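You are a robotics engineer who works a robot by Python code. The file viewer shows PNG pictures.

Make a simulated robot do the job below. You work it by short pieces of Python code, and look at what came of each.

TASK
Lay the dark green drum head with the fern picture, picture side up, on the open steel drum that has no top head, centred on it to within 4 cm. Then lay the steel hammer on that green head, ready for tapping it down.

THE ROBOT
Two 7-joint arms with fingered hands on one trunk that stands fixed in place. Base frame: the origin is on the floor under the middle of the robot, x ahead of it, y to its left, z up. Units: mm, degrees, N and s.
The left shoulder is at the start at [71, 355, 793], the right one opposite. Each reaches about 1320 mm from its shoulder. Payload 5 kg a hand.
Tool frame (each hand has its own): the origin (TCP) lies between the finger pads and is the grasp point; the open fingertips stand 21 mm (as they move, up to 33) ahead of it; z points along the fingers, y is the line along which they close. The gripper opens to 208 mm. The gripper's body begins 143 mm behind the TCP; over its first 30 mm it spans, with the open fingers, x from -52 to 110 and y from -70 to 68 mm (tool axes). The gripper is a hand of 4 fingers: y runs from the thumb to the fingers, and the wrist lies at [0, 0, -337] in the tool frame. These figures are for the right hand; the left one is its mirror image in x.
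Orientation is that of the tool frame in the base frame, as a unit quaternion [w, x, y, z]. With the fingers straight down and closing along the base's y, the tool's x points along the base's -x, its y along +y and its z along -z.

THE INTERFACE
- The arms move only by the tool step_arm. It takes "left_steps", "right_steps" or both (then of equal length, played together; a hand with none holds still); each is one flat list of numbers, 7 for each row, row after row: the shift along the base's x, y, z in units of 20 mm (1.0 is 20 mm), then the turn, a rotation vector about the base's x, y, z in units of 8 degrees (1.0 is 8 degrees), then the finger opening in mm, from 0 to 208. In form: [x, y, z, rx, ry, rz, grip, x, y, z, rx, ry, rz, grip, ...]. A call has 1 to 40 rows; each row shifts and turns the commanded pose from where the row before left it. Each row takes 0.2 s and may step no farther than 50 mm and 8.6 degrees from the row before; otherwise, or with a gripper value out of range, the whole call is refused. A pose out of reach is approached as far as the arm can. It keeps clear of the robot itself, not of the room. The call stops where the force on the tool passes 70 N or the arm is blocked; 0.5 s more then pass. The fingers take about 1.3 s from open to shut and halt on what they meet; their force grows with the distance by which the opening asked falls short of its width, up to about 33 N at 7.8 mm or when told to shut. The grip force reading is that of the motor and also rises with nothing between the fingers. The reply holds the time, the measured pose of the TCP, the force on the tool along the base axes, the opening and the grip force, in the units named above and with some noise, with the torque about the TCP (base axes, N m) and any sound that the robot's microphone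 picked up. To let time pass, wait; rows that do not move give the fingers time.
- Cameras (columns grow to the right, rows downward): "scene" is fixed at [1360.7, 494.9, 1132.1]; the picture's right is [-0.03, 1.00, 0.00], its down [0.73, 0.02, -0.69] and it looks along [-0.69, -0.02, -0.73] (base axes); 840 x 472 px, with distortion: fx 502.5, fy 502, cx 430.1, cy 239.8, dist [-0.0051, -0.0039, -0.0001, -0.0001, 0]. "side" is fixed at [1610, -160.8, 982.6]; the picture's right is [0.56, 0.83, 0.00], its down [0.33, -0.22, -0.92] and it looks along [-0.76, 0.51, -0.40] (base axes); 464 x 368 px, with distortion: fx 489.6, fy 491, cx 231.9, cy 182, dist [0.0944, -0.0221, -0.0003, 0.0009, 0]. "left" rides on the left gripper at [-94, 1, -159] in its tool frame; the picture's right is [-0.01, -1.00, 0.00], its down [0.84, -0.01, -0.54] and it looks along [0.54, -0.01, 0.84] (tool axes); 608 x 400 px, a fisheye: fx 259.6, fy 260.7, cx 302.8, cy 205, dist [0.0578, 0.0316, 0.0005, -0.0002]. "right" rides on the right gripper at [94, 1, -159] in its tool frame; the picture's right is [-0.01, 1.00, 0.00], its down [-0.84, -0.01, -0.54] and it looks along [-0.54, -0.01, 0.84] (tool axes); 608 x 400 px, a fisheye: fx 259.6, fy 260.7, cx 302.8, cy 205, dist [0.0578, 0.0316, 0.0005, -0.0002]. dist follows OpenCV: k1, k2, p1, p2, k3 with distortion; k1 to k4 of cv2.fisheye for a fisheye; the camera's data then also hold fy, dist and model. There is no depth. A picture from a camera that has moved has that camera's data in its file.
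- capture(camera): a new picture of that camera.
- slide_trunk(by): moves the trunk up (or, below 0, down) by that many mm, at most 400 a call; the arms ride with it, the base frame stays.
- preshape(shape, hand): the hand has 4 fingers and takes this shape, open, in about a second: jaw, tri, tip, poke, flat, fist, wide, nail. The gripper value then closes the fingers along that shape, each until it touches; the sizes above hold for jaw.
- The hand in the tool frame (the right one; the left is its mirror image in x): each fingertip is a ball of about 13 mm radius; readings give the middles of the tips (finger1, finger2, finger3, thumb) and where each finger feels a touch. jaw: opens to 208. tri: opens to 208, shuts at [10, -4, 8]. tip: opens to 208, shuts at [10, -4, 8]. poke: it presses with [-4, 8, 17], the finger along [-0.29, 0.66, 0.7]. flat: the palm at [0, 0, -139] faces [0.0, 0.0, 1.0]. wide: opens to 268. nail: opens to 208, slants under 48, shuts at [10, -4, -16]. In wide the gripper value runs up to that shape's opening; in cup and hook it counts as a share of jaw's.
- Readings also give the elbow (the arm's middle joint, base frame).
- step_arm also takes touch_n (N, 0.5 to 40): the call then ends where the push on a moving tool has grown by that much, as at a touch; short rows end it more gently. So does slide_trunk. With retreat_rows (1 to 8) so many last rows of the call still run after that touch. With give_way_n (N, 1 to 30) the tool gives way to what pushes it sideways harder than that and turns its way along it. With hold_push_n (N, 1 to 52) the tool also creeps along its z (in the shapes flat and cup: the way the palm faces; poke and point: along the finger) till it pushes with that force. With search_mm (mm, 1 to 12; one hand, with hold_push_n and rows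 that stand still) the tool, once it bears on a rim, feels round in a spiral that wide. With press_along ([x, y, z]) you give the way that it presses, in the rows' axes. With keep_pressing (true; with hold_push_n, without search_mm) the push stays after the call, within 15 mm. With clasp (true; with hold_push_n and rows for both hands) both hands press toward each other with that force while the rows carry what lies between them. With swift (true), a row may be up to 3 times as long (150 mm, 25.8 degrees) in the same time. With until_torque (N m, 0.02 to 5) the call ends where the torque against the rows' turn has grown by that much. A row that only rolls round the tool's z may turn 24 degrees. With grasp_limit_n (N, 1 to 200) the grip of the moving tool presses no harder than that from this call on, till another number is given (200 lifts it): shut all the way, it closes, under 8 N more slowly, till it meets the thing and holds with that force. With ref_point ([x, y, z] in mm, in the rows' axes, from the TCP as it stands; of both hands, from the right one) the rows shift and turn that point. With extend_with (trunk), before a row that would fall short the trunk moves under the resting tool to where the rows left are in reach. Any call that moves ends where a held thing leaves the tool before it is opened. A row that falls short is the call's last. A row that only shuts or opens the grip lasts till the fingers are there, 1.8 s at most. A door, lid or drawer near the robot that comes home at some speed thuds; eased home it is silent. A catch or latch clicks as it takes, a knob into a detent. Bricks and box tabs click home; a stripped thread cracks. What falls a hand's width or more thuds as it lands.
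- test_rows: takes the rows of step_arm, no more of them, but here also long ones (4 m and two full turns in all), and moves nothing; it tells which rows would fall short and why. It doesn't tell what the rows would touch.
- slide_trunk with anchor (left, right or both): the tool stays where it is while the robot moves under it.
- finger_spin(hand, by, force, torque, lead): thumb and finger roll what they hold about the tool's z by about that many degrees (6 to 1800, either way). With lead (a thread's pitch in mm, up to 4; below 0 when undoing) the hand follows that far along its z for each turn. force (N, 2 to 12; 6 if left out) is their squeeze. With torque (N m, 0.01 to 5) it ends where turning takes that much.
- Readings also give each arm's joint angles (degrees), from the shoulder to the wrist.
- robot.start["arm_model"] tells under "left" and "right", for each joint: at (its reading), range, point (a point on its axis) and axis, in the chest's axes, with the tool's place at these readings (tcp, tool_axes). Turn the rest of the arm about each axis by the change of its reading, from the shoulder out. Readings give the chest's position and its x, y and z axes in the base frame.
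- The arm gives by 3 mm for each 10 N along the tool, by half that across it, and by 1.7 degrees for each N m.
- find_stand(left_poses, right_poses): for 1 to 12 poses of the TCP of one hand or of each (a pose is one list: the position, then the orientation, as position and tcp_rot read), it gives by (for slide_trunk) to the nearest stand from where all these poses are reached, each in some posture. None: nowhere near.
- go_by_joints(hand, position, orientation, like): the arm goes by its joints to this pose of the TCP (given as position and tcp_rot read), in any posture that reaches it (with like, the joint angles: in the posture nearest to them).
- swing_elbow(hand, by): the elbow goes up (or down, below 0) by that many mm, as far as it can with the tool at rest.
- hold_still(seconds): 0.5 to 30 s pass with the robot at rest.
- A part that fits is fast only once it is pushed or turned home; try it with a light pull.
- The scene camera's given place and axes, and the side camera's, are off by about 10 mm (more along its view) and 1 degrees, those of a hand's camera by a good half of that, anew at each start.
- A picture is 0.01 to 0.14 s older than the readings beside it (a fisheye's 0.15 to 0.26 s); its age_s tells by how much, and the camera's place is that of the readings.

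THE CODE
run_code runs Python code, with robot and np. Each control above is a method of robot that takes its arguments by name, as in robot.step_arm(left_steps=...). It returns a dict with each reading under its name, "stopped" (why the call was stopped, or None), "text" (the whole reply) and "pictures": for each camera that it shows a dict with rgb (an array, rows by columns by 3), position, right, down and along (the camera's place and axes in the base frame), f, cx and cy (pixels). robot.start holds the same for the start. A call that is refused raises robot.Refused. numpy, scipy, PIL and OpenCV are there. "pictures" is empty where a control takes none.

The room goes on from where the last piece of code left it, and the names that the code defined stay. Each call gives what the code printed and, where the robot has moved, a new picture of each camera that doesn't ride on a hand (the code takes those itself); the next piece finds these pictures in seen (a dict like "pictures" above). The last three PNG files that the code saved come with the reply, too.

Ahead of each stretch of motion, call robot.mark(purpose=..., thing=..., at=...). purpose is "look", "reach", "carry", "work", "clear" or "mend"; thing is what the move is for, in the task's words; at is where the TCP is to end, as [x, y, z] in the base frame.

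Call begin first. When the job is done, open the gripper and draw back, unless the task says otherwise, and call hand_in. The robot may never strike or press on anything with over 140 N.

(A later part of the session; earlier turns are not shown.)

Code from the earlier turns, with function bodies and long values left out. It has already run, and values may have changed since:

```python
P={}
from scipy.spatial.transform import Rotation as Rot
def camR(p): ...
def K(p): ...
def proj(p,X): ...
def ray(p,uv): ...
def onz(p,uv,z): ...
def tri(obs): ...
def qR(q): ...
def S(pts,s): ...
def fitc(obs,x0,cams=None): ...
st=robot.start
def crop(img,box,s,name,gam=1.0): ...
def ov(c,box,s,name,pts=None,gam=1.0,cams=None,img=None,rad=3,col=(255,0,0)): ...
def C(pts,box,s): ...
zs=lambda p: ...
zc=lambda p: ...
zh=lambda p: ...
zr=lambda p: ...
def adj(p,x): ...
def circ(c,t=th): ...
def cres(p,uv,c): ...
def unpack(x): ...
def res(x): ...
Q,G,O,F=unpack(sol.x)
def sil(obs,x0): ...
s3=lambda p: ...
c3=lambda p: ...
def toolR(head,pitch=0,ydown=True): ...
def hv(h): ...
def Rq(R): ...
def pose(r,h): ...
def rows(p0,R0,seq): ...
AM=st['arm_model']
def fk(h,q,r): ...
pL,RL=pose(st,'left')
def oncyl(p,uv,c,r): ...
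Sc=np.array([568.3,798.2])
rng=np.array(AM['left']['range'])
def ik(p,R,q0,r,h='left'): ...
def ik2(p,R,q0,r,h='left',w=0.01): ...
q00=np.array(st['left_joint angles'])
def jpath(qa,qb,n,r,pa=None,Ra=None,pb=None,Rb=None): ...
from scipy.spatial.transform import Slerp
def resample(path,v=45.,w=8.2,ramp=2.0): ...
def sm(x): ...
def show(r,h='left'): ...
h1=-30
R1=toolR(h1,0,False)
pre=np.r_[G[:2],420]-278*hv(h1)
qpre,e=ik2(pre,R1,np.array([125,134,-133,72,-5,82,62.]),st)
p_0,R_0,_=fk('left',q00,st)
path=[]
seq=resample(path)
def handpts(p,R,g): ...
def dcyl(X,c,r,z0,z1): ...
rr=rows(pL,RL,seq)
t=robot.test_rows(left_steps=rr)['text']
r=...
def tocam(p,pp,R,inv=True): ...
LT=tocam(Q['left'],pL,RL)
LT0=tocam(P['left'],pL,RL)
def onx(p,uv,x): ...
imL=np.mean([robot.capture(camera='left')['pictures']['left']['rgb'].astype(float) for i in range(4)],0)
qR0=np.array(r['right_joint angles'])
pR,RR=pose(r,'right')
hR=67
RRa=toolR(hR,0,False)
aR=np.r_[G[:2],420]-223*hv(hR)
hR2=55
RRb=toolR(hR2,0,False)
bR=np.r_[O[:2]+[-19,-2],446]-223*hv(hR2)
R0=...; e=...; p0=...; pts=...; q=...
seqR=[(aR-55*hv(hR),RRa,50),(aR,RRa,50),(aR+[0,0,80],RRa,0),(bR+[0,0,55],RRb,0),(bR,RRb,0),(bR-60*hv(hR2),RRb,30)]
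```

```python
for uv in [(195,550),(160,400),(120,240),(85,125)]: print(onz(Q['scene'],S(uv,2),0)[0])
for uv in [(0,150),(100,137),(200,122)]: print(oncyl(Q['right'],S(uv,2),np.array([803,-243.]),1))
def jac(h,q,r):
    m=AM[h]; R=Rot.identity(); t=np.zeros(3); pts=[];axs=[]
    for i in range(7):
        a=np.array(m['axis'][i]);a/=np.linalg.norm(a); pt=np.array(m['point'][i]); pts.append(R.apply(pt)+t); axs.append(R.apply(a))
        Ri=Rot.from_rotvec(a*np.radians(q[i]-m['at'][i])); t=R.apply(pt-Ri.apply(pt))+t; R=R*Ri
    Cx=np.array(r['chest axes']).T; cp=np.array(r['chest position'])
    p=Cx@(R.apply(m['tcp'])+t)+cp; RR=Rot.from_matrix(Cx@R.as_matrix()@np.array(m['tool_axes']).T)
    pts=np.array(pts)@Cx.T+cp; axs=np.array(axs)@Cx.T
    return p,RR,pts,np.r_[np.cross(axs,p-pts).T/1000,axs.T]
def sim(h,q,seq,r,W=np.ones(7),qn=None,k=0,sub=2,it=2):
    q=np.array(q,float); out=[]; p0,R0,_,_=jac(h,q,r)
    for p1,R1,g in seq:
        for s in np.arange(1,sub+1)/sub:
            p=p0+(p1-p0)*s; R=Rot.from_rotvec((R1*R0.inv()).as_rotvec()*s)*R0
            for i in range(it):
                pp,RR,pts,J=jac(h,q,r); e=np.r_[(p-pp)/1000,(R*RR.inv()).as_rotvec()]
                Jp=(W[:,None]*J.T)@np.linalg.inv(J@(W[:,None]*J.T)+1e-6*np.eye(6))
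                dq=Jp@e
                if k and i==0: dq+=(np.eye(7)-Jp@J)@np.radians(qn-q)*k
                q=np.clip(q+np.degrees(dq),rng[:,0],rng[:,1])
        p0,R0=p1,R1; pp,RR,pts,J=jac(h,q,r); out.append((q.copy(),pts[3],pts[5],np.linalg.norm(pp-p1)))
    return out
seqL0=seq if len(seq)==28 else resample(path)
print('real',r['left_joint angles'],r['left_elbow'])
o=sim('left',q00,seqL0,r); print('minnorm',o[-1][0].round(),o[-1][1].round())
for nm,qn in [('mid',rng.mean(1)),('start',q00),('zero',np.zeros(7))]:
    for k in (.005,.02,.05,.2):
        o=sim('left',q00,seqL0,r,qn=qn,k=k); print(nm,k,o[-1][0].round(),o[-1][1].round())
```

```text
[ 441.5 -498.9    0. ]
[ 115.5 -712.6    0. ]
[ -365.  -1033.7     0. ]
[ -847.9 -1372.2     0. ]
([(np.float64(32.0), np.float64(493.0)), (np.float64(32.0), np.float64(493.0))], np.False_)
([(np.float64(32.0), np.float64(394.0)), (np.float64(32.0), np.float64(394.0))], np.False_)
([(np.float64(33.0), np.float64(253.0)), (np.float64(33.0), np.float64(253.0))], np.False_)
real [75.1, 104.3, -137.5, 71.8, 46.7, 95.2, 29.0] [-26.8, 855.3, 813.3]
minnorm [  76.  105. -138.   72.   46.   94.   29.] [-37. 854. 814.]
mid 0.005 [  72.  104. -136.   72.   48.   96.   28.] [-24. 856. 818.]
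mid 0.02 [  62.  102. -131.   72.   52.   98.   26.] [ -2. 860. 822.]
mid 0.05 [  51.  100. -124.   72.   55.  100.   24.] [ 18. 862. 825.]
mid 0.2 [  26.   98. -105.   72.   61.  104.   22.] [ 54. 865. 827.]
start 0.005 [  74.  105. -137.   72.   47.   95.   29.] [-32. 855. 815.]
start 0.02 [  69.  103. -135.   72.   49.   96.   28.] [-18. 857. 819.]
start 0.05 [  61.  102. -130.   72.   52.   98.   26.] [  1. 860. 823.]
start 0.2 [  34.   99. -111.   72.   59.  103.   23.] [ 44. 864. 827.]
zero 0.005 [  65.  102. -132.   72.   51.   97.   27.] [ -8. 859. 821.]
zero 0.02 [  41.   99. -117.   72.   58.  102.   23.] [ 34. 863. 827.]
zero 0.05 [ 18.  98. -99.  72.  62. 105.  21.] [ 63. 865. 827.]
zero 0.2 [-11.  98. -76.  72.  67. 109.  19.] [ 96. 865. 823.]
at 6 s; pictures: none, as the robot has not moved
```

```python
nw=np.array([0.553,-0.833,0]); WALL=655
def line(p0,R0,p1,R1,g0=0,g1=0,n=10):
    return [(p0+(p1-p0)*s,Rot.from_rotvec((R1*R0.inv()).as_rotvec()*s)*R0,g0+(g1-g0)*s) for s in np.linspace(0,1,n+1)[1:]]
def family(h,p,R,q0,r,n=60,step=4):
    # self-motion curve through q0
    out=[]
    for sg in (1,-1):
        q=np.array(q0,float); prev=None; L=[]
        for i in range(n):
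            pp,RR,pts,J=jac(h,q,r); v=np.linalg.svd(J)[2][-1]
            v=v*sg*np.sign(v[0]+1e-9) if prev is None else v*np.sign(v@prev); prev=v; q=q+v*step
            for k in range(3):
                pp,RR,pts,J=jac(h,q,r); q+=np.degrees(np.linalg.pinv(J)@np.r_[(p-pp)/1000,(R*RR.inv()).as_rotvec()])
            if (q<rng[:,0]).any() or (q>rng[:,1]).any(): break
            L.append((q.copy(),pts[3]))
        out=out+L if sg==1 else L[::-1]+out
    return out
preR=aR-55*hv(hR)
o=sim('right',qR0,line(pR,RR,preR,RRa,n=20),r); print('direct',[(x[0].round().tolist(),x[1].round().tolist(),round(x[3])) for x in o[3::4]])
fam=family('right',preR,RRa,o[-1][0],r)
def carry(hR2,bR):
    RRb=toolR(hR2,0,False)
    return line(preR,RRa,aR,RRa,n=2)+line(aR,RRa,aR+[0,0,80],RRa,n=3)+line(aR+[0,0,80],RRa,bR+[0,0,55],RRb,n=15)+line(bR+[0,0,55],RRb,bR,RRb,n=2)+line(bR,RRb,bR-45*hv(hR2),RRb,n=2)
for q,e in fam[::5]:
    oo=sim('right',q,carry(55,bR),r)
    print(q.round(),e.round(),'-> ',oo[-3][0].round(),oo[-3][1].round(),'wall',round(WALL-max(x[1]@nw for x in oo)),'err',round(max(x[3] for x in oo)))
print()
for q,e in family('right',bR,RRb,ik2(bR,RRb,np.array([23,31,-58,129,-12,-20,37.]),r,'right')[0],r,n=90)[::4]: print(q.round(),e.round(),round(WALL-e@nw))
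```

```text
direct [([88.0, -6.0, -62.0, 89.0, 75.0, -100.0, -29.0], [565.0, -267.0, 686.0], 0), ([75.0, -4.0, -62.0, 100.0, 63.0, -84.0, -18.0], [533.0, -287.0, 581.0], 0), ([60.0, -4.0, -65.0, 106.0, 44.0, -66.0, -8.0], [462.0, -290.0, 467.0], 0), ([42.0, -6.0, -69.0, 105.0, 21.0, -46.0, -1.0], [333.0, -264.0, 362.0], 0), ([20.0, -14.0, -66.0, 91.0, -0.0, -18.0, 1.0], [152.0, -195.0, 313.0], 0)]
[  5. -23. -54.  91.  32. -23. -49.] [  36. -130.  334.] ->  [  4.  15. -36. 129.  40. -27. -29.] [  34. -463.  294.] wall 226 err 106
[ 10. -19. -58.  91.  23. -20. -33.] [  76. -156.  321.] ->  [  6.  17. -39. 129.  35. -25. -23.] [  51. -484.  298.] wall 199 err 77
[ 14. -17. -62.  91.  13. -18. -18.] [ 112. -176.  315.] ->  [  9.  21. -42. 129.  27. -22. -12.] [  78. -513.  306.] wall 163 err 38
[ 19. -15. -66.  91.   2. -18.  -2.] [ 146. -192.  313.] ->  [ 13.  25. -47. 129.  16. -20.   3.] [ 111. -543.  318.] wall 123 err 0
[ 24. -13. -70.  91. -11. -18.  17.] [ 187. -208.  316.] ->  [ 19.  29. -53. 129.  -0. -19.  22.] [ 149. -573.  336.] wall 81 err 0
[ 29. -11. -74.  91. -21. -20.  33.] [ 225. -221.  323.] ->  [ 23.  31. -58. 129. -13. -20.  38.] [ 182. -594.  353.] wall 38 err 0
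[ 34. -10. -79.  91. -30. -22.  49.] [ 269. -231.  336.] ->  [ 29.  34. -64. 129. -26. -22.  54.] [ 219. -613.  375.] wall -4 err 0
[ 41.  -9. -86.  91. -37. -27.  64.] [ 321. -239.  361.] ->  [ 37.  37. -73. 129. -37. -26.  70.] [ 266. -631.  407.] wall -43 err 0
[ 50.  -9. -93.  91. -42. -32.  79.] [ 380. -240.  400.] ->  [ 48.  38. -85. 129. -46. -32.  85.] [ 324. -642.  452.] wall -79 err 0
[  60.  -10. -102.   91.  -43.  -40.   92.] [ 436. -229.  455.] ->  [ 61.  38. -99. 129. -52. -41.  97.] [ 391. -640.  511.] wall -109 err 0
[  70.  -13. -111.   91.  -41.  -47.  104.] [ 481. -205.  524.] ->  [  75.   35. -114.  129.  -54.  -51.  108.] [ 459. -617.  583.] wall -129 err 0
[  80.  -18. -120.   91.  -38.  -55.  116.] [ 508. -169.  600.] ->  [  89.   27. -129.  129.  -54.  -63.  118.] [ 522. -564.  666.] wall -122 err 0

[-12. -21. -14. 129.  54. -60. -71.] [ -87. -165.  346.] 566
[ -9. -11. -19. 129.  54. -51. -63.] [ -74. -243.  316.] 494
[ -6.  -3. -24. 129.  53. -43. -55.] [ -50. -318.  297.] 418
[ -2.   5. -29. 129.  49. -35. -46.] [ -18. -384.  290.] 345
[  2.  12. -34. 129.  43. -30. -35.] [  16. -438.  291.] 281
[  6.  17. -38. 129.  36. -25. -24.] [  48. -480.  297.] 229
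[  9.  21. -42. 129.  28. -22. -13.] [  77. -512.  305.] 186
[ 12.  24. -46. 129.  19. -20.  -1.] [ 102. -536.  315.] 152
[ 15.  26. -49. 129.   9. -19.  11.] [ 126. -556.  325.] 122
[ 19.  29. -53. 129.  -0. -19.  23.] [ 149. -574.  336.] 95
[ 22.  31. -57. 129. -10. -20.  34.] [ 173. -589.  348.] 69
[ 27.  33. -62. 129. -21. -21.  49.] [ 205. -607.  367.] 36
[ 32.  35. -67. 129. -30. -23.  60.] [ 234. -620.  385.] 9
[ 37.  37. -73. 129. -37. -26.  71.] [ 267. -631.  408.] -19
[ 44.  38. -81. 129. -44. -30.  80.] [ 305. -640.  436.] -47
[ 52.  39. -89. 129. -48. -35.  89.] [ 346. -644.  470.] -72
[ 61.  38. -98. 129. -52. -40.  97.] [ 388. -641.  508.] -93
[  69.   36. -108.  129.  -54.  -46.  103.] [ 430. -630.  551.] -108
[  78.   34. -117.  129.  -54.  -53.  110.] [ 471. -610.  597.] -113
[  86.   29. -126.  129.  -54.  -60.  116.] [ 509. -578.  646.] -108
[  94.   24. -134.  129.  -53.  -68.  122.] [ 542. -535.  698.] -90
[ 100.   17. -142.  129.  -52.  -75.  128.] [ 567. -480.  748.] -58
at 6 s; pictures: none, as the robot has not moved
```

```python
def design(hL,hR,dpsi,rho=224.,off=17.):
    bis=(hL+hR)/2+dpsi; Cb=np.r_[O[:2],446]-off*hv(bis); Ca=np.r_[G[:2],420]
    return Ca,Cb
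def hand_at(Cc,h,rho=224.): return Cc-rho*hv(h),toolR(h,0,False)
def carry2(h,dpsi,Ca,Cb,back=40,lift=(80,55)):
    a,Ra=hand_at(Ca,h); b,Rb=hand_at(Cb,h+dpsi)
    L=line(a-54*hv(h),Ra,a,Ra,n=2)+line(a,Ra,a+[0,0,lift[0]],Ra,n=3)
    for s in np.linspace(0,1,13)[1:]:
        L.append((*hand_at(Ca+[0,0,lift[0]]+(Cb+[0,0,lift[1]]-Ca-[0,0,lift[0]])*s,h+dpsi*s),0))
    return L+line(b+[0,0,lift[1]],Rb,b,Rb,n=2)+line(b,Rb,b-back*hv(h+dpsi),Rb,n=2)
for hR_,dpsi in [(60,-13),(56,-13),(52,-13),(64,-13)]:
    Ca,Cb=design(-30,hR_,dpsi); a,Ra=hand_at(Ca,hR_); pr=a-54*hv(hR_)
    o=sim('right',qR0,line(pR,RR,pr,Ra,n=20),r); print('hR',hR_,'direct',o[-1][0].round(),o[-1][1].round())
    cs=carry2(hR_,dpsi,Ca,Cb)
    for q,e in [(o[-1][0],o[-1][1])]+family('right',pr,Ra,o[-1][0],r,n=20)[::4][:6]:
        oo=sim('right',q,cs,r)
        print('  ',q.round(),e.round(),'-> ',oo[-3][0].round(),oo[-3][1].round(),'wall',round(WALL-max(x[1]@nw for x in oo)),'err',round(max(x[3] for x in oo)),'minj2',round(min(x[0][1] for x in oo)),'maxj4',round(max(x[0][3] for x in oo)),'min|j6|',round(min(abs(x[0][5]) for x in oo)))
    print(robot.test_rows(right_steps=rows(pR,RR,[(pr,Ra,50)]+cs))['text'].split('\n')[0])
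```

```text
hR 60 direct [ 12. -18. -68.  90. -29. -18.  21.] [  84. -163.  319.]
   [ 12. -18. -68.  90. -29. -18.  21.] [  84. -163.  319.] ->  [  9.  20. -52. 130. -17. -25.  26.] [  73. -502.  302.] wall 183 err 30 minj2 -23 maxj4 135 min|j6| 15
   [  2. -23. -60.  90.  -3. -15. -17.] [  11. -128.  338.] ->  [  1.  13. -44. 130.   4. -23.  -3.] [   2. -443.  293.] wall 274 err 109 minj2 -23 maxj4 135 min|j6| 13
   [  5. -21. -62.  90. -12. -15.  -4.] [  32. -139.  330.] ->  [  3.  15. -46. 130.  -2. -23.   6.] [  23. -462.  294.] wall 247 err 84 minj2 -23 maxj4 135 min|j6| 13
   [  8. -20. -65.  90. -21. -16.   8.] [  56. -151.  324.] ->  [  6.  18. -49. 130. -10. -24.  16.] [  46. -482.  297.] wall 220 err 57 minj2 -23 maxj4 135 min|j6| 14
   [ 13. -18. -69.  90. -31. -19.  24.] [  92. -166.  318.] ->  [ 10.  21. -53. 130. -19. -25.  28.] [  80. -507.  304.] wall 173 err 23 minj2 -23 maxj4 135 min|j6| 16
   [ 17. -16. -73.  90. -38. -22.  37.] [ 130. -178.  316.] ->  [ 14.  23. -57. 130. -27. -27.  39.] [ 113. -529.  313.] wall 133 err 0 minj2 -23 maxj4 135 min|j6| 19
   [ 23. -15. -77.  90. -43. -26.  49.] [ 178. -191.  320.] ->  [ 20.  26. -63. 130. -34. -30.  50.] [ 156. -552.  327.] wall 88 err 0 minj2 -21 maxj4 135 min|j6| 23
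every row is in reach
hR 56 direct [  9. -20. -70.  88. -49. -20.  37.] [  64. -148.  325.]
   [  9. -20. -70.  88. -49. -20.  37.] [  64. -148.  325.] ->  [ 10.  19. -58. 130. -34. -30.  40.] [  78. -492.  299.] wall 185 err 49 minj2 -23 maxj4 135 min|j6| 17
   [  2. -23. -65.  88. -38. -15.  19.] [  10. -127.  339.] ->  [  5.  16. -53. 130. -26. -27.  28.] [  36. -465.  294.] wall 235 err 88 minj2 -23 maxj4 135 min|j6| 13
   [  6. -21. -68.  88. -46. -18.  31.] [  43. -140.  329.] ->  [  8.  18. -56. 130. -32. -29.  36.] [  63. -483.  297.] wall 201 err 64 minj2 -23 maxj4 135 min|j6| 16
   [ 14. -19. -74.  88. -52. -24.  46.] [ 101. -159.  321.] ->  [ 13.  21. -61. 130. -38. -32.  45.] [ 103. -506.  304.] wall 160 err 32 minj2 -23 maxj4 135 min|j6| 21
   [ 22. -17. -80.  88. -53. -31.  57.] [ 161. -172.  323.] ->  [ 19.  23. -66. 130. -43. -36.  54.] [ 148. -527.  316.] wall 120 err 11 minj2 -23 maxj4 135 min|j6| 28
   [ 30. -16. -87.  88. -53. -38.  66.] [ 226. -179.  337.] ->  [ 28.  26. -75. 130. -47. -42.  64.] [ 212. -549.  339.] wall 70 err 0 minj2 -23 maxj4 135 min|j6| 35
   [ 39. -16. -94.  88. -50. -45.  75.] [ 290. -179.  364.] ->  [ 38.  28. -85. 130. -50. -50.  73.] [ 284. -562.  375.] wall 20 err 0 minj2 -22 maxj4 135 min|j6| 42
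right hand would fall short: row 2, 3, 4, 5, 6 (row 2: the arm would meet the robot's body; short by 7.0 mm and 0.0 degrees; another posture of the arm reaches the last pose; with extend_with the robot looks for a place from which the rows are in reach)
hR 52 direct [ 14. -21. -78.  85. -63. -30.  57.] [  97. -143.  328.]
   [ 14. -21. -78.  85. -63. -30.  57.] [  97. -143.  328.] ->  [ 14.  19. -66. 129. -48. -38.  52.] [ 108. -486.  299.] wall 181 err 67 minj2 -23 maxj4 134 min|j6| 28
   [  5. -23. -72.  85. -64. -22.  49.] [  34. -126.  337.] ->  [ 10.  17. -62. 129. -45. -35.  46.] [  73. -470.  294.] wall 212 err 82 minj2 -23 maxj4 134 min|j6| 21
   [ 16. -20. -80.  85. -63. -32.  59.] [ 114. -146.  328.] ->  [ 16.  19. -67. 129. -49. -40.  53.] [ 120. -491.  301.] wall 172 err 63 minj2 -23 maxj4 134 min|j6| 30
   [ 25. -19. -87.  85. -59. -40.  67.] [ 181. -153.  335.] ->  [ 23.  22. -74. 129. -51. -46.  61.] [ 179. -511.  317.] wall 123 err 48 minj2 -23 maxj4 134 min|j6| 37
   [ 34. -19. -93.  85. -55. -48.  74.] [ 247. -153.  356.] ->  [ 33.  24. -83. 129. -52. -54.  69.] [ 252. -526.  345.] wall 69 err 41 minj2 -23 maxj4 134 min|j6| 44
   [  43.  -20. -100.   85.  -50.  -55.   81.] [ 307. -146.  389.] ->  [ 44.  24. -93. 129. -52. -62.  77.] [ 325. -528.  382.] wall 27 err 46 minj2 -23 maxj4 134 min|j6| 51
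   [  52.  -22. -107.   85.  -45.  -62.   88.] [ 358. -130.  433.] ->  [  53.   23. -101.  129.  -51.  -69.   83.] [ 384. -520.  421.] wall 2 err 60 minj2 -23 maxj4 134 min|j6| 57
right hand would fall short: row 1, 2, 3, 4, 5, 6, 7, 8 (row 1: the arm would meet the robot's body; short by 18.0 mm and 4.0 degrees; another posture of the arm reaches the last pose; with extend_with the robot looks for a place from which the rows are in reach)
hR 64 direct [ 16. -16. -67.  91. -12. -18.   9.] [ 121. -181.  314.]
   [ 16. -16. -67.  91. -12. -18.   9.] [ 121. -181.  314.] ->  [ 11.  22. -49. 130.  -0. -22.  14.] [  87. -521.  308.] wall 162 err 6 minj2 -23 maxj4 135 min|j6| 15
   [  3. -23. -57.  91.  20. -19. -38.] [  25. -131.  335.] ->  [  1.  12. -38. 130.  26. -25. -21.] [   7. -443.  292.] wall 264 err 112 minj2 -23 maxj4 135 min|j6| 16
   [  7. -21. -59.  91.  12. -18. -26.] [  50. -147.  326.] ->  [  3.  15. -41. 130.  21. -24. -14.] [  24. -462.  294.] wall 241 err 87 minj2 -23 maxj4 135 min|j6| 15
   [ 10. -19. -62.  91.   3. -17. -13.] [  75. -160.  319.] ->  [  5.  17. -43. 130.  14. -23.  -5.] [  45. -483.  298.] wall 213 err 59 minj2 -23 maxj4 135 min|j6| 15
   [ 13. -17. -65.  91.  -6. -17.  -0.] [ 101. -172.  315.] ->  [  8.  20. -46. 130.   6. -22.   5.] [  68. -504.  303.] wall 185 err 29 minj2 -23 maxj4 135 min|j6| 15
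   [ 18. -15. -68.  91. -16. -18.  15.] [ 135. -187.  313.] ->  [ 12.  23. -51. 130.  -5. -22.  20.] [ 101. -532.  313.] wall 145 err 0 minj2 -22 maxj4 135 min|j6| 15
   [ 22. -14. -72.  91. -24. -20.  28.] [ 167. -198.  315.] ->  [ 16.  26. -55. 130. -15. -23.  32.] [ 132. -553.  324.] wall 103 err 0 minj2 -21 maxj4 135 min|j6| 17
every row is in reach
at 6 s; pictures: scene, side
```

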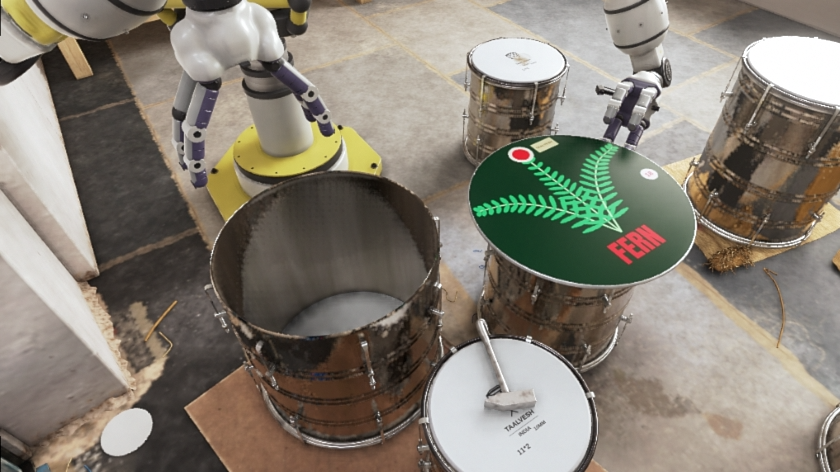

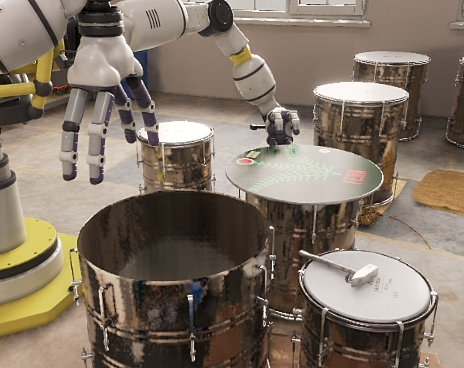

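```python
def sim(h,q,seq,r,sub=2,it=2,mg=1.0):
    q=np.array(q,float); out=[]; p0,R0,_,_=jac(h,q,r)
    for p1,R1,g in seq:
        for s in np.arange(1,sub+1)/sub:
            p=p0+(p1-p0)*s; R=Rot.from_rotvec((R1*R0.inv()).as_rotvec()*s)*R0
            for i in range(it):
                pp,RR_,pts,J=jac(h,q,r); e=np.r_[(p-pp)/1000,(R*RR_.inv()).as_rotvec()]
                free=np.ones(7,bool); dq=np.zeros(7)
                for k in range(3):
                    Jf=J[:,free]; dq[free]=Jf.T@np.linalg.solve(Jf@Jf.T+1e-6*np.eye(6),e-J[:,~free]@dq[~free])
                    qn=q+np.degrees(dq); qc=np.clip(qn,rng[:,0]+mg,rng[:,1]-mg); v=(np.abs(qn-qc)>1e-9)&free
                    if not v.any(): break
                    dq[v]=np.radians(qc-q)[v]; free&=~v
                q=qc
        p0,R0=p1,R1; pp,RR_,pts,J=jac(h,q,r); out.append((q.copy(),pts[3],pts[5],np.linalg.norm(pp-p1)))
    return out
def coldist(e,w,sh):
    s=np.linspace(0,1,20)[:,None]; return np.linalg.norm(np.r_[e+(w-e)*s,e+(sh-e)*s][:,:2],axis=1).min()
for nm,rr_ in [('now',r),('up10',{'chest position':[0,0,806],'chest axes':np.eye(3)}),('up100',{'chest position':[0,0,896],'chest axes':np.eye(3)})]:
  for hR_,dpsi in [(60,-13),(64,-13),(67,-12)]:
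    Ca,Cb=design(-30,hR_,dpsi); a,Ra=hand_at(Ca,hR_); pr=a-54*hv(hR_)
    qs=ik(pR,RR,qR0,rr_,'right')[0]
    o=sim('right',qs,line(pR,RR,pr,Ra,n=20),rr_)
    for lift in [(80,55),(50,50)]:
        oo=sim('right',o[-1][0],carry2(hR_,dpsi,Ca,Cb,lift=lift),rr_)
        print(nm,hR_,lift,o[-1][0].round(),'-> ',oo[-3][0].round(),oo[-3][1].round(),'wall',round(WALL-max(x[1]@nw for x in oo)),'err',round(max(x[3] for x in oo)),'minj2',round(min(x[0][1] for x in oo)),'min|j6|',round(min(abs(x[0][5]) for x in oo)),'col',round(min(coldist(x[1],x[2],np.array([60,-355,800])) for x in oo)))
crop(seen['side']['rgb'],(60,0,320,170),5,'z1.png',0.9)
```

```text
now 60 (80, 55) [ 12. -18. -68.  90. -29. -18.  21.] ->  [ 17.  25. -60. 130. -30. -28.  44.] [ 131. -539.  318.] wall 113 err 0 minj2 -22 min|j6| 17 col 141
now 60 (50, 50) [ 12. -18. -68.  90. -29. -18.  21.] ->  [ 15.  24. -58. 130. -28. -28.  41.] [ 120. -533.  315.] wall 127 err 0 minj2 -22 min|j6| 17 col 141
now 64 (80, 55) [ 16. -16. -67.  91. -12. -18.   9.] ->  [ 13.  24. -52. 130.  -7. -22.  22.] [ 107. -536.  315.] wall 136 err 0 minj2 -22 min|j6| 15 col 182
now 64 (50, 50) [ 16. -16. -67.  91. -12. -18.   9.] ->  [ 12.  23. -50. 130.  -4. -22.  18.] [  97. -529.  312.] wall 150 err 0 minj2 -22 min|j6| 15 col 182
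now 67 (80, 55) [ 20. -14. -66.  91.  -0. -18.   1.] ->  [ 14.  26. -48. 129.  13. -20.   7.] [ 119. -550.  322.] wall 116 err 0 minj2 -22 min|j6| 15 col 216
now 67 (50, 50) [ 20. -14. -66.  91.  -0. -18.   1.] ->  [ 15.  26. -48. 129.  13. -20.   7.] [ 120. -551.  322.] wall 115 err 0 minj2 -21 min|j6| 15 col 216
up10 60 (80, 55) [  3. -19. -64.  86. -21. -15.  14.] ->  [  8.  24. -57. 125. -26. -25.  44.] [ 109. -534.  336.] wall 126 err 0 minj2 -22 min|j6| 14 col 123
up10 60 (50, 50) [  3. -19. -64.  86. -21. -15.  14.] ->  [  8.  24. -58. 125. -26. -25.  44.] [ 110. -534.  336.] wall 127 err 0 minj2 -22 min|j6| 14 col 123
up10 64 (80, 55) [  8. -17. -64.  87.  -4. -15.   4.] ->  [  5.  23. -50. 124.  -1. -20.  20.] [  89. -530.  331.] wall 152 err 0 minj2 -22 min|j6| 12 col 169
up10 64 (50, 50) [  8. -17. -64.  87.  -4. -15.   4.] ->  [  5.  23. -49. 124.   2. -20.  16.] [  83. -525.  328.] wall 161 err 0 minj2 -22 min|j6| 12 col 169
up10 67 (80, 55) [ 12. -15. -64.  86.   8. -15.  -3.] ->  [  7.  25. -47. 123.  21. -17.   2.] [ 103. -544.  339.] wall 129 err 0 minj2 -22 min|j6| 12 col 204
up10 67 (50, 50) [ 12. -15. -64.  86.   8. -15.  -3.] ->  [  7.  25. -47. 123.  21. -17.   2.] [ 104. -545.  339.] wall 128 err 0 minj2 -21 min|j6| 12 col 204
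up100 60 (80, 55) [ -1. -20. -59.  76. -13.  -3.   2.] ->  [  8.  26. -62. 116. -53. -19.  71.] [ 106. -547.  430.] wall 101 err 0 minj2 -22 min|j6| 4 col 118
up100 60 (50, 50) [ -1. -20. -59.  76. -13.  -3.   2.] ->  [  9.  26. -62. 116. -53. -20.  72.] [ 110. -548.  432.] wall 101 err 0 minj2 -22 min|j6| 4 col 118
up100 64 (80, 55) [  6. -16. -62.  77.   4.  -4.  -6.] ->  [  2.  23. -50. 115.  -5.  -9.  21.] [  60. -525.  416.] wall 168 err 0 minj2 -22 min|j6| 1 col 162
up100 64 (50, 50) [  6. -16. -62.  77.   4.  -4.  -6.] ->  [  2.  23. -50. 115.  -6.  -9.  21.] [  60. -525.  416.] wall 169 err 0 minj2 -22 min|j6| 1 col 162
up100 67 (80, 55) [ 12. -14. -65.  77.  18.  -4. -13.] ->  [  5.  25. -50. 113.  28.  -6.  -7.] [  89. -549.  428.] wall 133 err 0 minj2 -21 min|j6| 1 col 194
up100 67 (50, 50) [ 12. -14. -65.  77.  18.  -4. -13.] ->  [  6.  25. -50. 113.  27.  -6.  -7.] [  89. -549.  428.] wall 132 err 0 minj2 -20 min|j6| 1 col 200
at 6 s; pictures: z1.png
```

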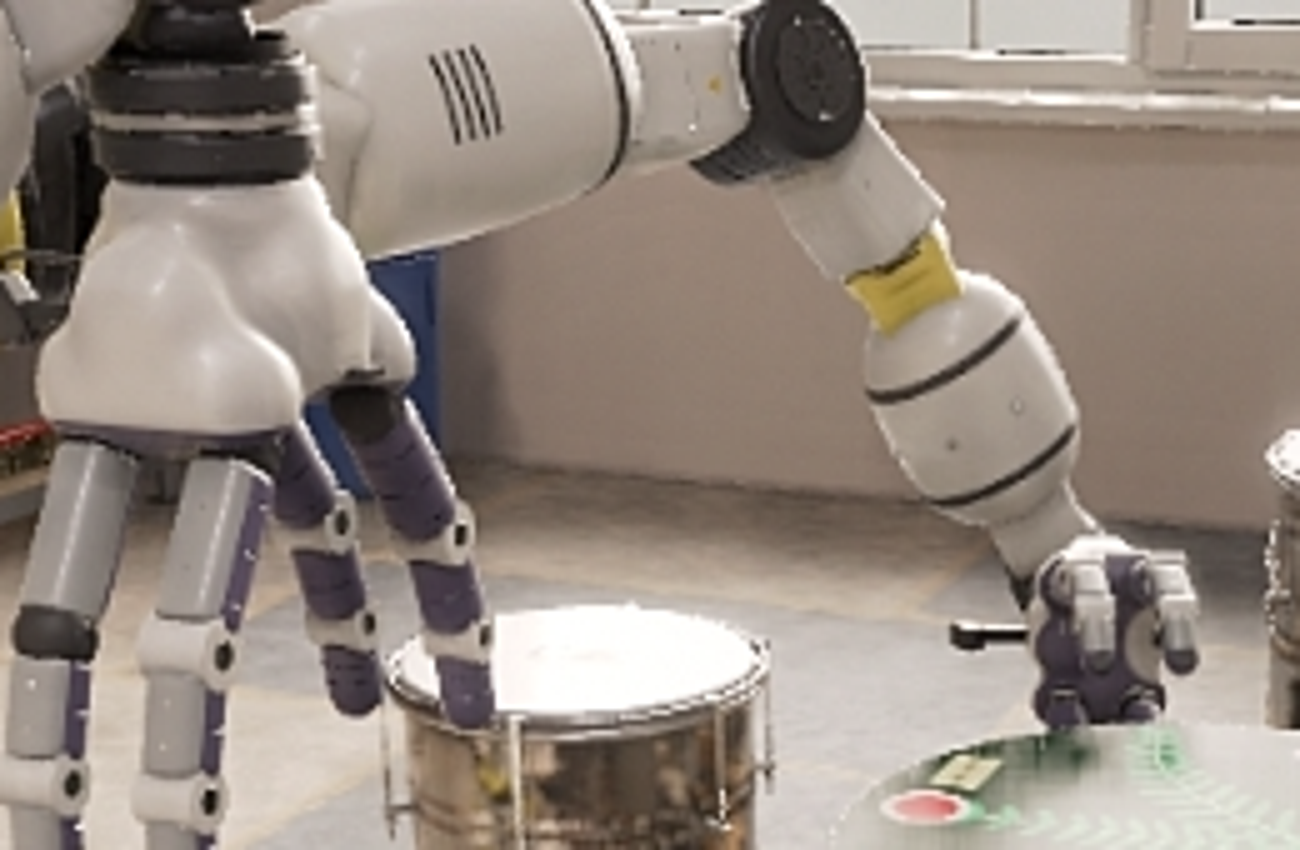

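```python
hL,hR,rho=-30,64,223.5
Ca=np.r_[G[:2],420.]
aL,RaL=hand_at(Ca,hL,rho); aR,RaR=hand_at(Ca,hR,rho)
def bez(ctrl,s):
    c=[np.array(x,float) for x in ctrl]
    while len(c)>1: c=[a*(1-s)+b*s for a,b in zip(c[:-1],c[1:])]
    return c[0]
def slerp(R0,R1,s): return Rot.from_rotvec((R1*R0.inv()).as_rotvec()*s)*R0
preR=aR-55*hv(hR)
pathR=[]
for s in np.linspace(0,1,81):
    p=bez([pR,[500,380,630],preR-50*hv(hR)+[-10,0,130],preR-55*hv(hR),preR],s)
    pathR.append((p,slerp(RR,RaR,min(1,s/0.85)),208-(208-44)*sm(s/0.6)))
pathR+=line(preR,RaR,aR,RaR,44,44,10)
seqR=resample(pathR,v=36,w=7,ramp=3.5)
def handpts2(p,R,g,side):
    y=g/2+13; L=[]
    for sx in(-1,1):
        for sy in(-1,1):
            L+=[[29*sx,y*sy,8],[29*sx,(y*.65+35)*sy,-25],[29*sx,(y*.25+63)*sy,-78],[42*sx,55*sy,-150],[42*sx,55*sy,-200],[45*sx,45*sy,-337]]
    L+=[[100*side,0,-159]]
    return R.apply(L)+p
oo=sim('right',qR0,seqR,r)
for s,x in zip(seqR,oo):
    hp=handpts2(*s,1)
    print(s[0].round(),round(s[2]),'open',int(min(dcyl(hp,O,213,0,442),dcyl(hp,O,233,0,420))),'head',int(dcyl(hp,G,233,416,424)),'supp',int(dcyl(hp,Sc,192,0,416)),x[0].round(),x[1].round(),'wall',round(WALL-x[1]@nw))
Cb=np.r_[O[:2],445.5]-19*hv((hL+hR)/2-12)
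o2=sim('right',oo[-1][0],carry2(hR,-12,Ca,Cb,lift=(55,50))[2:],r); print(o2[-3][0].round(),o2[-3][1].round(),[round(WALL-x[1]@nw) for x in o2])
print(robot.test_rows(right_steps=rows(pR,RR,seqR))['text'].split('\n')[0])
```

```text
[646. 190. 625.] 208 open 174 head 326 supp 367 [  98.   -9.  -65.   78.   80. -114.  -42.] [ 570. -240.  773.] wall 140
[637. 202. 626.] 207 open 170 head 318 supp 358 [  97.  -10.  -64.   79.   80. -113.  -40.] [ 569. -237.  768.] wall 143
[622. 221. 625.] 205 open 164 head 306 supp 345 [  96.  -10.  -63.   81.   80. -111.  -37.] [ 568. -233.  759.] wall 147
[601. 249. 623.] 199 open 154 head 292 supp 329 [  94.  -11.  -62.   83.   79. -108.  -32.] [ 565. -227.  745.] wall 153
[580. 277. 620.] 189 open 143 head 279 supp 315 [  92.  -11.  -62.   86.   77. -105.  -28.] [ 562. -222.  728.] wall 159
[559. 304. 615.] 176 open 131 head 268 supp 302 [  90.  -12.  -62.   89.   75. -101.  -23.] [ 558. -219.  708.] wall 164
[539. 331. 607.] 159 open 119 head 257 supp 290 [ 87. -12. -62.  93.  72. -97. -18.] [ 553. -216.  684.] wall 169
[519. 358. 598.] 140 open 105 head 245 supp 276 [ 84. -12. -63.  96.  68. -92. -14.] [ 545. -215.  657.] wall 174
[501. 384. 585.] 118 open 92 head 230 supp 261 [ 80. -12. -65. 100.  62. -87.  -9.] [ 535. -215.  625.] wall 180
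[484. 408. 571.] 96 open 88 head 214 supp 245 [ 76. -12. -67. 103.  56. -82.  -4.] [ 522. -217.  591.] wall 185
[470. 429. 556.] 77 open 82 head 191 supp 227 [ 72. -11. -69. 106.  48. -77.   0.] [ 505. -221.  554.] wall 192
[458. 447. 540.] 60 open 76 head 166 supp 208 [ 67. -11. -71. 108.  40. -72.   4.] [ 483. -226.  516.] wall 200
[449. 462. 523.] 49 open 69 head 143 supp 186 [ 61. -10. -74. 109.  32. -66.   8.] [ 456. -231.  477.] wall 211
[442. 476. 505.] 44 open 65 head 124 supp 167 [ 55.  -9. -76. 109.  23. -61.  12.] [ 422. -236.  438.] wall 225
[438. 487. 488.] 44 open 57 head 107 supp 151 [ 49.  -9. -77. 108.  13. -54.  15.] [ 380. -241.  400.] wall 244
[435. 497. 472.] 44 open 60 head 93 supp 137 [ 42.  -9. -78. 107.   4. -47.  18.] [ 332. -243.  366.] wall 269
[434. 506. 457.] 44 open 65 head 83 supp 126 [ 35.  -9. -77. 104.  -5. -39.  20.] [ 276. -241.  337.] wall 301
[435. 514. 444.] 44 open 75 head 73 supp 116 [ 27. -10. -75. 100. -15. -30.  23.] [ 213. -232.  316.] wall 344
[438. 525. 429.] 44 open 82 head 64 supp 103 [ 20. -12. -72.  95. -22. -22.  25.] [ 157. -214.  308.] wall 390
[452. 554. 420.] 44 open 78 head 42 supp 71 [ 21. -15. -71.  90. -23. -19.  25.] [ 162. -187.  318.] wall 410
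[463. 577. 420.] 44 open 77 head 31 supp 46 [ 22. -18. -70.  86. -23. -18.  25.] [ 168. -165.  327.] wall 424
[469. 590. 420.] 44 open 77 head 31 supp 32 [ 22. -20. -69.  83. -23. -17.  26.] [ 172. -152.  333.] wall 433
[472. 594. 420.] 44 open 78 head 31 supp 27 [ 23. -20. -69.  82. -23. -16.  26.] [ 173. -148.  336.] wall 436
[ 17.  27. -54. 130. -12. -22.  30.] [ 134. -559.  327.] [432, 429, 427, 398, 369, 342, 314, 287, 259, 232, 205, 178, 151, 125, 100, 107, 116, 111, 107]
every row is in reach
at 6 s; pictures: scene, side
```

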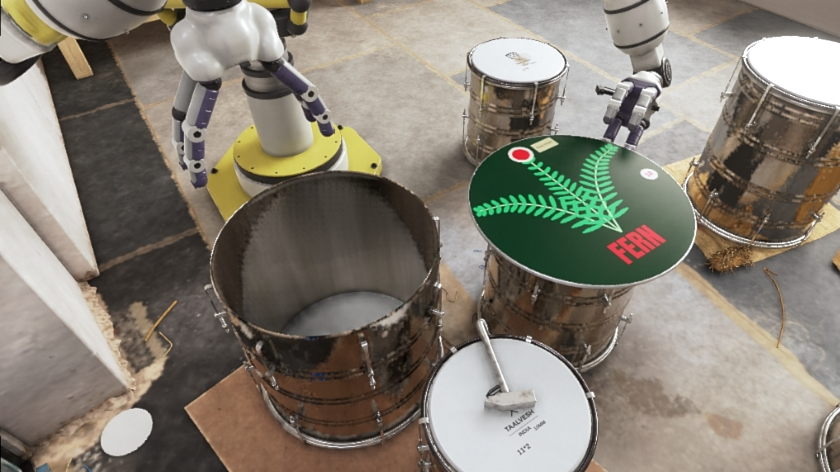

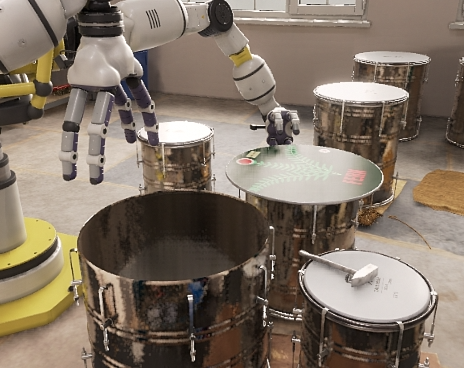

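```python
def mkpathR(c1,c2,rend,yawb,gz=44):
    L=[]
    for s in np.linspace(0,1,61):
        p=bez([pR,c1,c2,preR-55*hv(hR),preR],s); u=min(1,s/rend)
        L.append((p,Rot.from_euler('z',yawb*np.sin(np.pi*u),degrees=True)*slerp(RR,RaR,u),208-(208-gz)*sm(s/0.6)))
    return L+line(preR,RaR,aR,RaR,gz,gz,10)
best=[]
for c1 in ([500,380,630],[560,400,640],[480,300,630]):
  for dz in (130,190):
    for rend in (0.7,0.85,1.0):
      for yawb in (-15,0,15):
        sq=resample(mkpathR(c1,preR-50*hv(hR)+[-10,0,dz],rend,yawb),v=36,w=7,ramp=3.5)
        oo=sim('right',qR0,sq,r,sub=1); o2=sim('right',oo[-1][0],carry2(hR,-12,Ca,Cb,lift=(55,50))[2:],r,sub=1)
        cl_=min(min(dcyl(handpts2(*s,1),O,213,0,442),dcyl(handpts2(*s,1),O,233,0,420)) for s in sq)
        best.append((round(min(WALL-x[1]@nw for x in o2)),round(min(WALL-x[1]@nw for x in oo)),round(cl_),len(sq),c1,dz,rend,yawb,oo[-1][0].round().tolist()))
best.sort(key=lambda x:-x[0])
for b in best[:24]: print(b)
```

```text
(134, 140, 52, 24, [500, 380, 630], 130, 0.7, 15, [18.0, -22.0, -65.0, 82.0, -11.0, -15.0, 7.0])
(134, 140, 46, 24, [500, 380, 630], 130, 0.85, 15, [18.0, -22.0, -65.0, 82.0, -11.0, -15.0, 7.0])
(134, 141, 36, 24, [500, 380, 630], 130, 1.0, 15, [18.0, -22.0, -65.0, 82.0, -11.0, -15.0, 7.0])
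(134, 140, 64, 25, [500, 380, 630], 190, 0.7, 15, [18.0, -22.0, -65.0, 82.0, -11.0, -15.0, 7.0])
(134, 140, 53, 24, [500, 380, 630], 190, 0.85, 15, [18.0, -22.0, -65.0, 82.0, -11.0, -15.0, 7.0])
(134, 141, 41, 24, [500, 380, 630], 190, 1.0, 15, [18.0, -22.0, -65.0, 82.0, -11.0, -15.0, 7.0])
(134, 140, 47, 24, [560, 400, 640], 130, 0.7, 15, [18.0, -22.0, -65.0, 82.0, -11.0, -15.0, 7.0])
(134, 141, 43, 24, [560, 400, 640], 130, 0.85, 15, [18.0, -22.0, -65.0, 82.0, -11.0, -15.0, 7.0])
(134, 141, 35, 24, [560, 400, 640], 130, 1.0, 15, [18.0, -22.0, -65.0, 82.0, -11.0, -15.0, 7.0])
(134, 140, 60, 24, [560, 400, 640], 190, 0.7, 15, [18.0, -22.0, -65.0, 82.0, -11.0, -15.0, 7.0])
(134, 141, 50, 24, [560, 400, 640], 190, 0.85, 15, [18.0, -22.0, -65.0, 82.0, -11.0, -15.0, 7.0])
(134, 141, 40, 24, [560, 400, 640], 190, 1.0, 15, [18.0, -22.0, -65.0, 82.0, -11.0, -15.0, 7.0])
(134, 128, 52, 24, [480, 300, 630], 130, 0.7, 15, [18.0, -22.0, -65.0, 82.0, -11.0, -15.0, 7.0])
(134, 136, 45, 24, [480, 300, 630], 130, 0.85, 15, [18.0, -22.0, -65.0, 82.0, -11.0, -15.0, 7.0])
(134, 139, 35, 24, [480, 300, 630], 130, 1.0, 15, [18.0, -22.0, -65.0, 82.0, -11.0, -15.0, 7.0])
(134, 129, 63, 24, [480, 300, 630], 190, 0.7, 15, [18.0, -22.0, -65.0, 82.0, -11.0, -15.0, 7.0])
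(134, 136, 52, 24, [480, 300, 630], 190, 0.85, 15, [18.0, -22.0, -65.0, 82.0, -11.0, -15.0, 7.0])
(134, 139, 40, 24, [480, 300, 630], 190, 1.0, 15, [18.0, -22.0, -65.0, 82.0, -11.0, -15.0, 7.0])
(102, 140, 56, 23, [560, 400, 640], 130, 0.7, 0, [22.0, -20.0, -69.0, 82.0, -23.0, -16.0, 25.0])
(101, 126, 60, 23, [480, 300, 630], 130, 0.7, 0, [23.0, -20.0, -69.0, 82.0, -23.0, -16.0, 25.0])
(99, 139, 54, 23, [480, 300, 630], 130, 1.0, 0, [23.0, -20.0, -69.0, 82.0, -23.0, -16.0, 26.0])
(98, 141, 54, 23, [560, 400, 640], 130, 0.85, 0, [23.0, -20.0, -69.0, 82.0, -24.0, -17.0, 26.0])
(98, 141, 52, 23, [560, 400, 640], 130, 1.0, 0, [23.0, -20.0, -69.0, 82.0, -24.0, -17.0, 26.0])
(97, 140, 61, 23, [500, 380, 630], 130, 0.7, 0, [23.0, -20.0, -69.0, 82.0, -24.0, -17.0, 26.0])
at 6 s; pictures: none, as the robot has not moved
```

```python
seqR=resample(mkpathR([500,380,630],preR-50*hv(hR)+[-10,0,190],0.7,13),v=36,w=7,ramp=3.5)
n=len(seqR); pL1,RL1=pose(r,'left')
seqL=[(pL1+(aL-pL1)*sm((i+1-(n-8))/8),slerp(RL1,RaL,sm((i+1-(n-8))/8)),50 if i<n-8 else 44) for i in range(n)]
kw=dict(left_steps=rows(pL1,RL1,seqL),right_steps=rows(pR,RR,seqR))
t=robot.test_rows(**kw)['text']; print(t.split('\n')[0])
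def handcams(name1='z1.png',name2='z2.png',box=(0,0,608,400),s=2):
    out={}
    for c,nm in (('left',name1),('right',name2)):
        caps=[robot.capture(camera=c)['pictures'][c] for i in range(3)]
        out[c]=dict(caps[-1]); out[c]['rgb']=np.mean([x['rgb'].astype(float) for x in caps[1:]],0); crop(out[c]['rgb'],box,s,nm,0.8)
    return out
if 'every row is in reach' in t:
    robot.mark(purpose='reach',thing='dark green drum head',at=[float(v) for v in aR])
    r=robot.step_arm(**kw); show(r); show(r,'right'); print(aL,aR)
    H=handcams()
```

```text
every row is in reach
stopped None t 12.6
[376.1 907.3 420.9] z [0.864, -0.503, -0.003] y [0.003, -0.002, 1.0]
  left_contact_force [-0.9, -0.3, 0.1]
  left_ft_torque [-0.02, -0.04, 0.0]
  left_width 42.4
  left_gripper_force 0.1
  left_shape jaw
  left_fingertips [[-28.7, 35.3, 8.4], [29.3, 33.9, 8.1], [29.4, -33.3, 8.8], [-28.2, -33.6, 8.9]]
  left_joint angles [74.6, 105.3, -131.7, 77.5, 44.4, 87.6, 29.2]
  left_elbow [-38.0, 855.5, 818.2]
  chest [52.9, 0.1, 797.8]
stopped None t 12.6
[470.9 594.8 419.3] z [0.438, 0.899, 0.001] y [-0.003, 0.001, 1.0]
  right_contact_force [0.6, 0.2, 0.2]
  right_ft_torque [0.01, -0.02, 0.03]
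  right_width 45.9
  right_gripper_force 0.1
  right_shape jaw
  right_fingertips [[28.8, 34.8, 7.7], [-29.5, 35.1, 8.2], [-29.3, -35.0, 7.5], [28.7, -35.7, 8.5]]
  right_joint angles [42.6, -16.2, -87.1, 82.0, -44.0, -28.9, 72.1]
  right_elbow [318.2, -179.8, 379.4]
  chest [52.9, 0.1, 797.8]
[376.  907.1 420. ] [471.6 594.5 420. ]
at 13 s; pictures: scene, side, z1.png, z2.png
```

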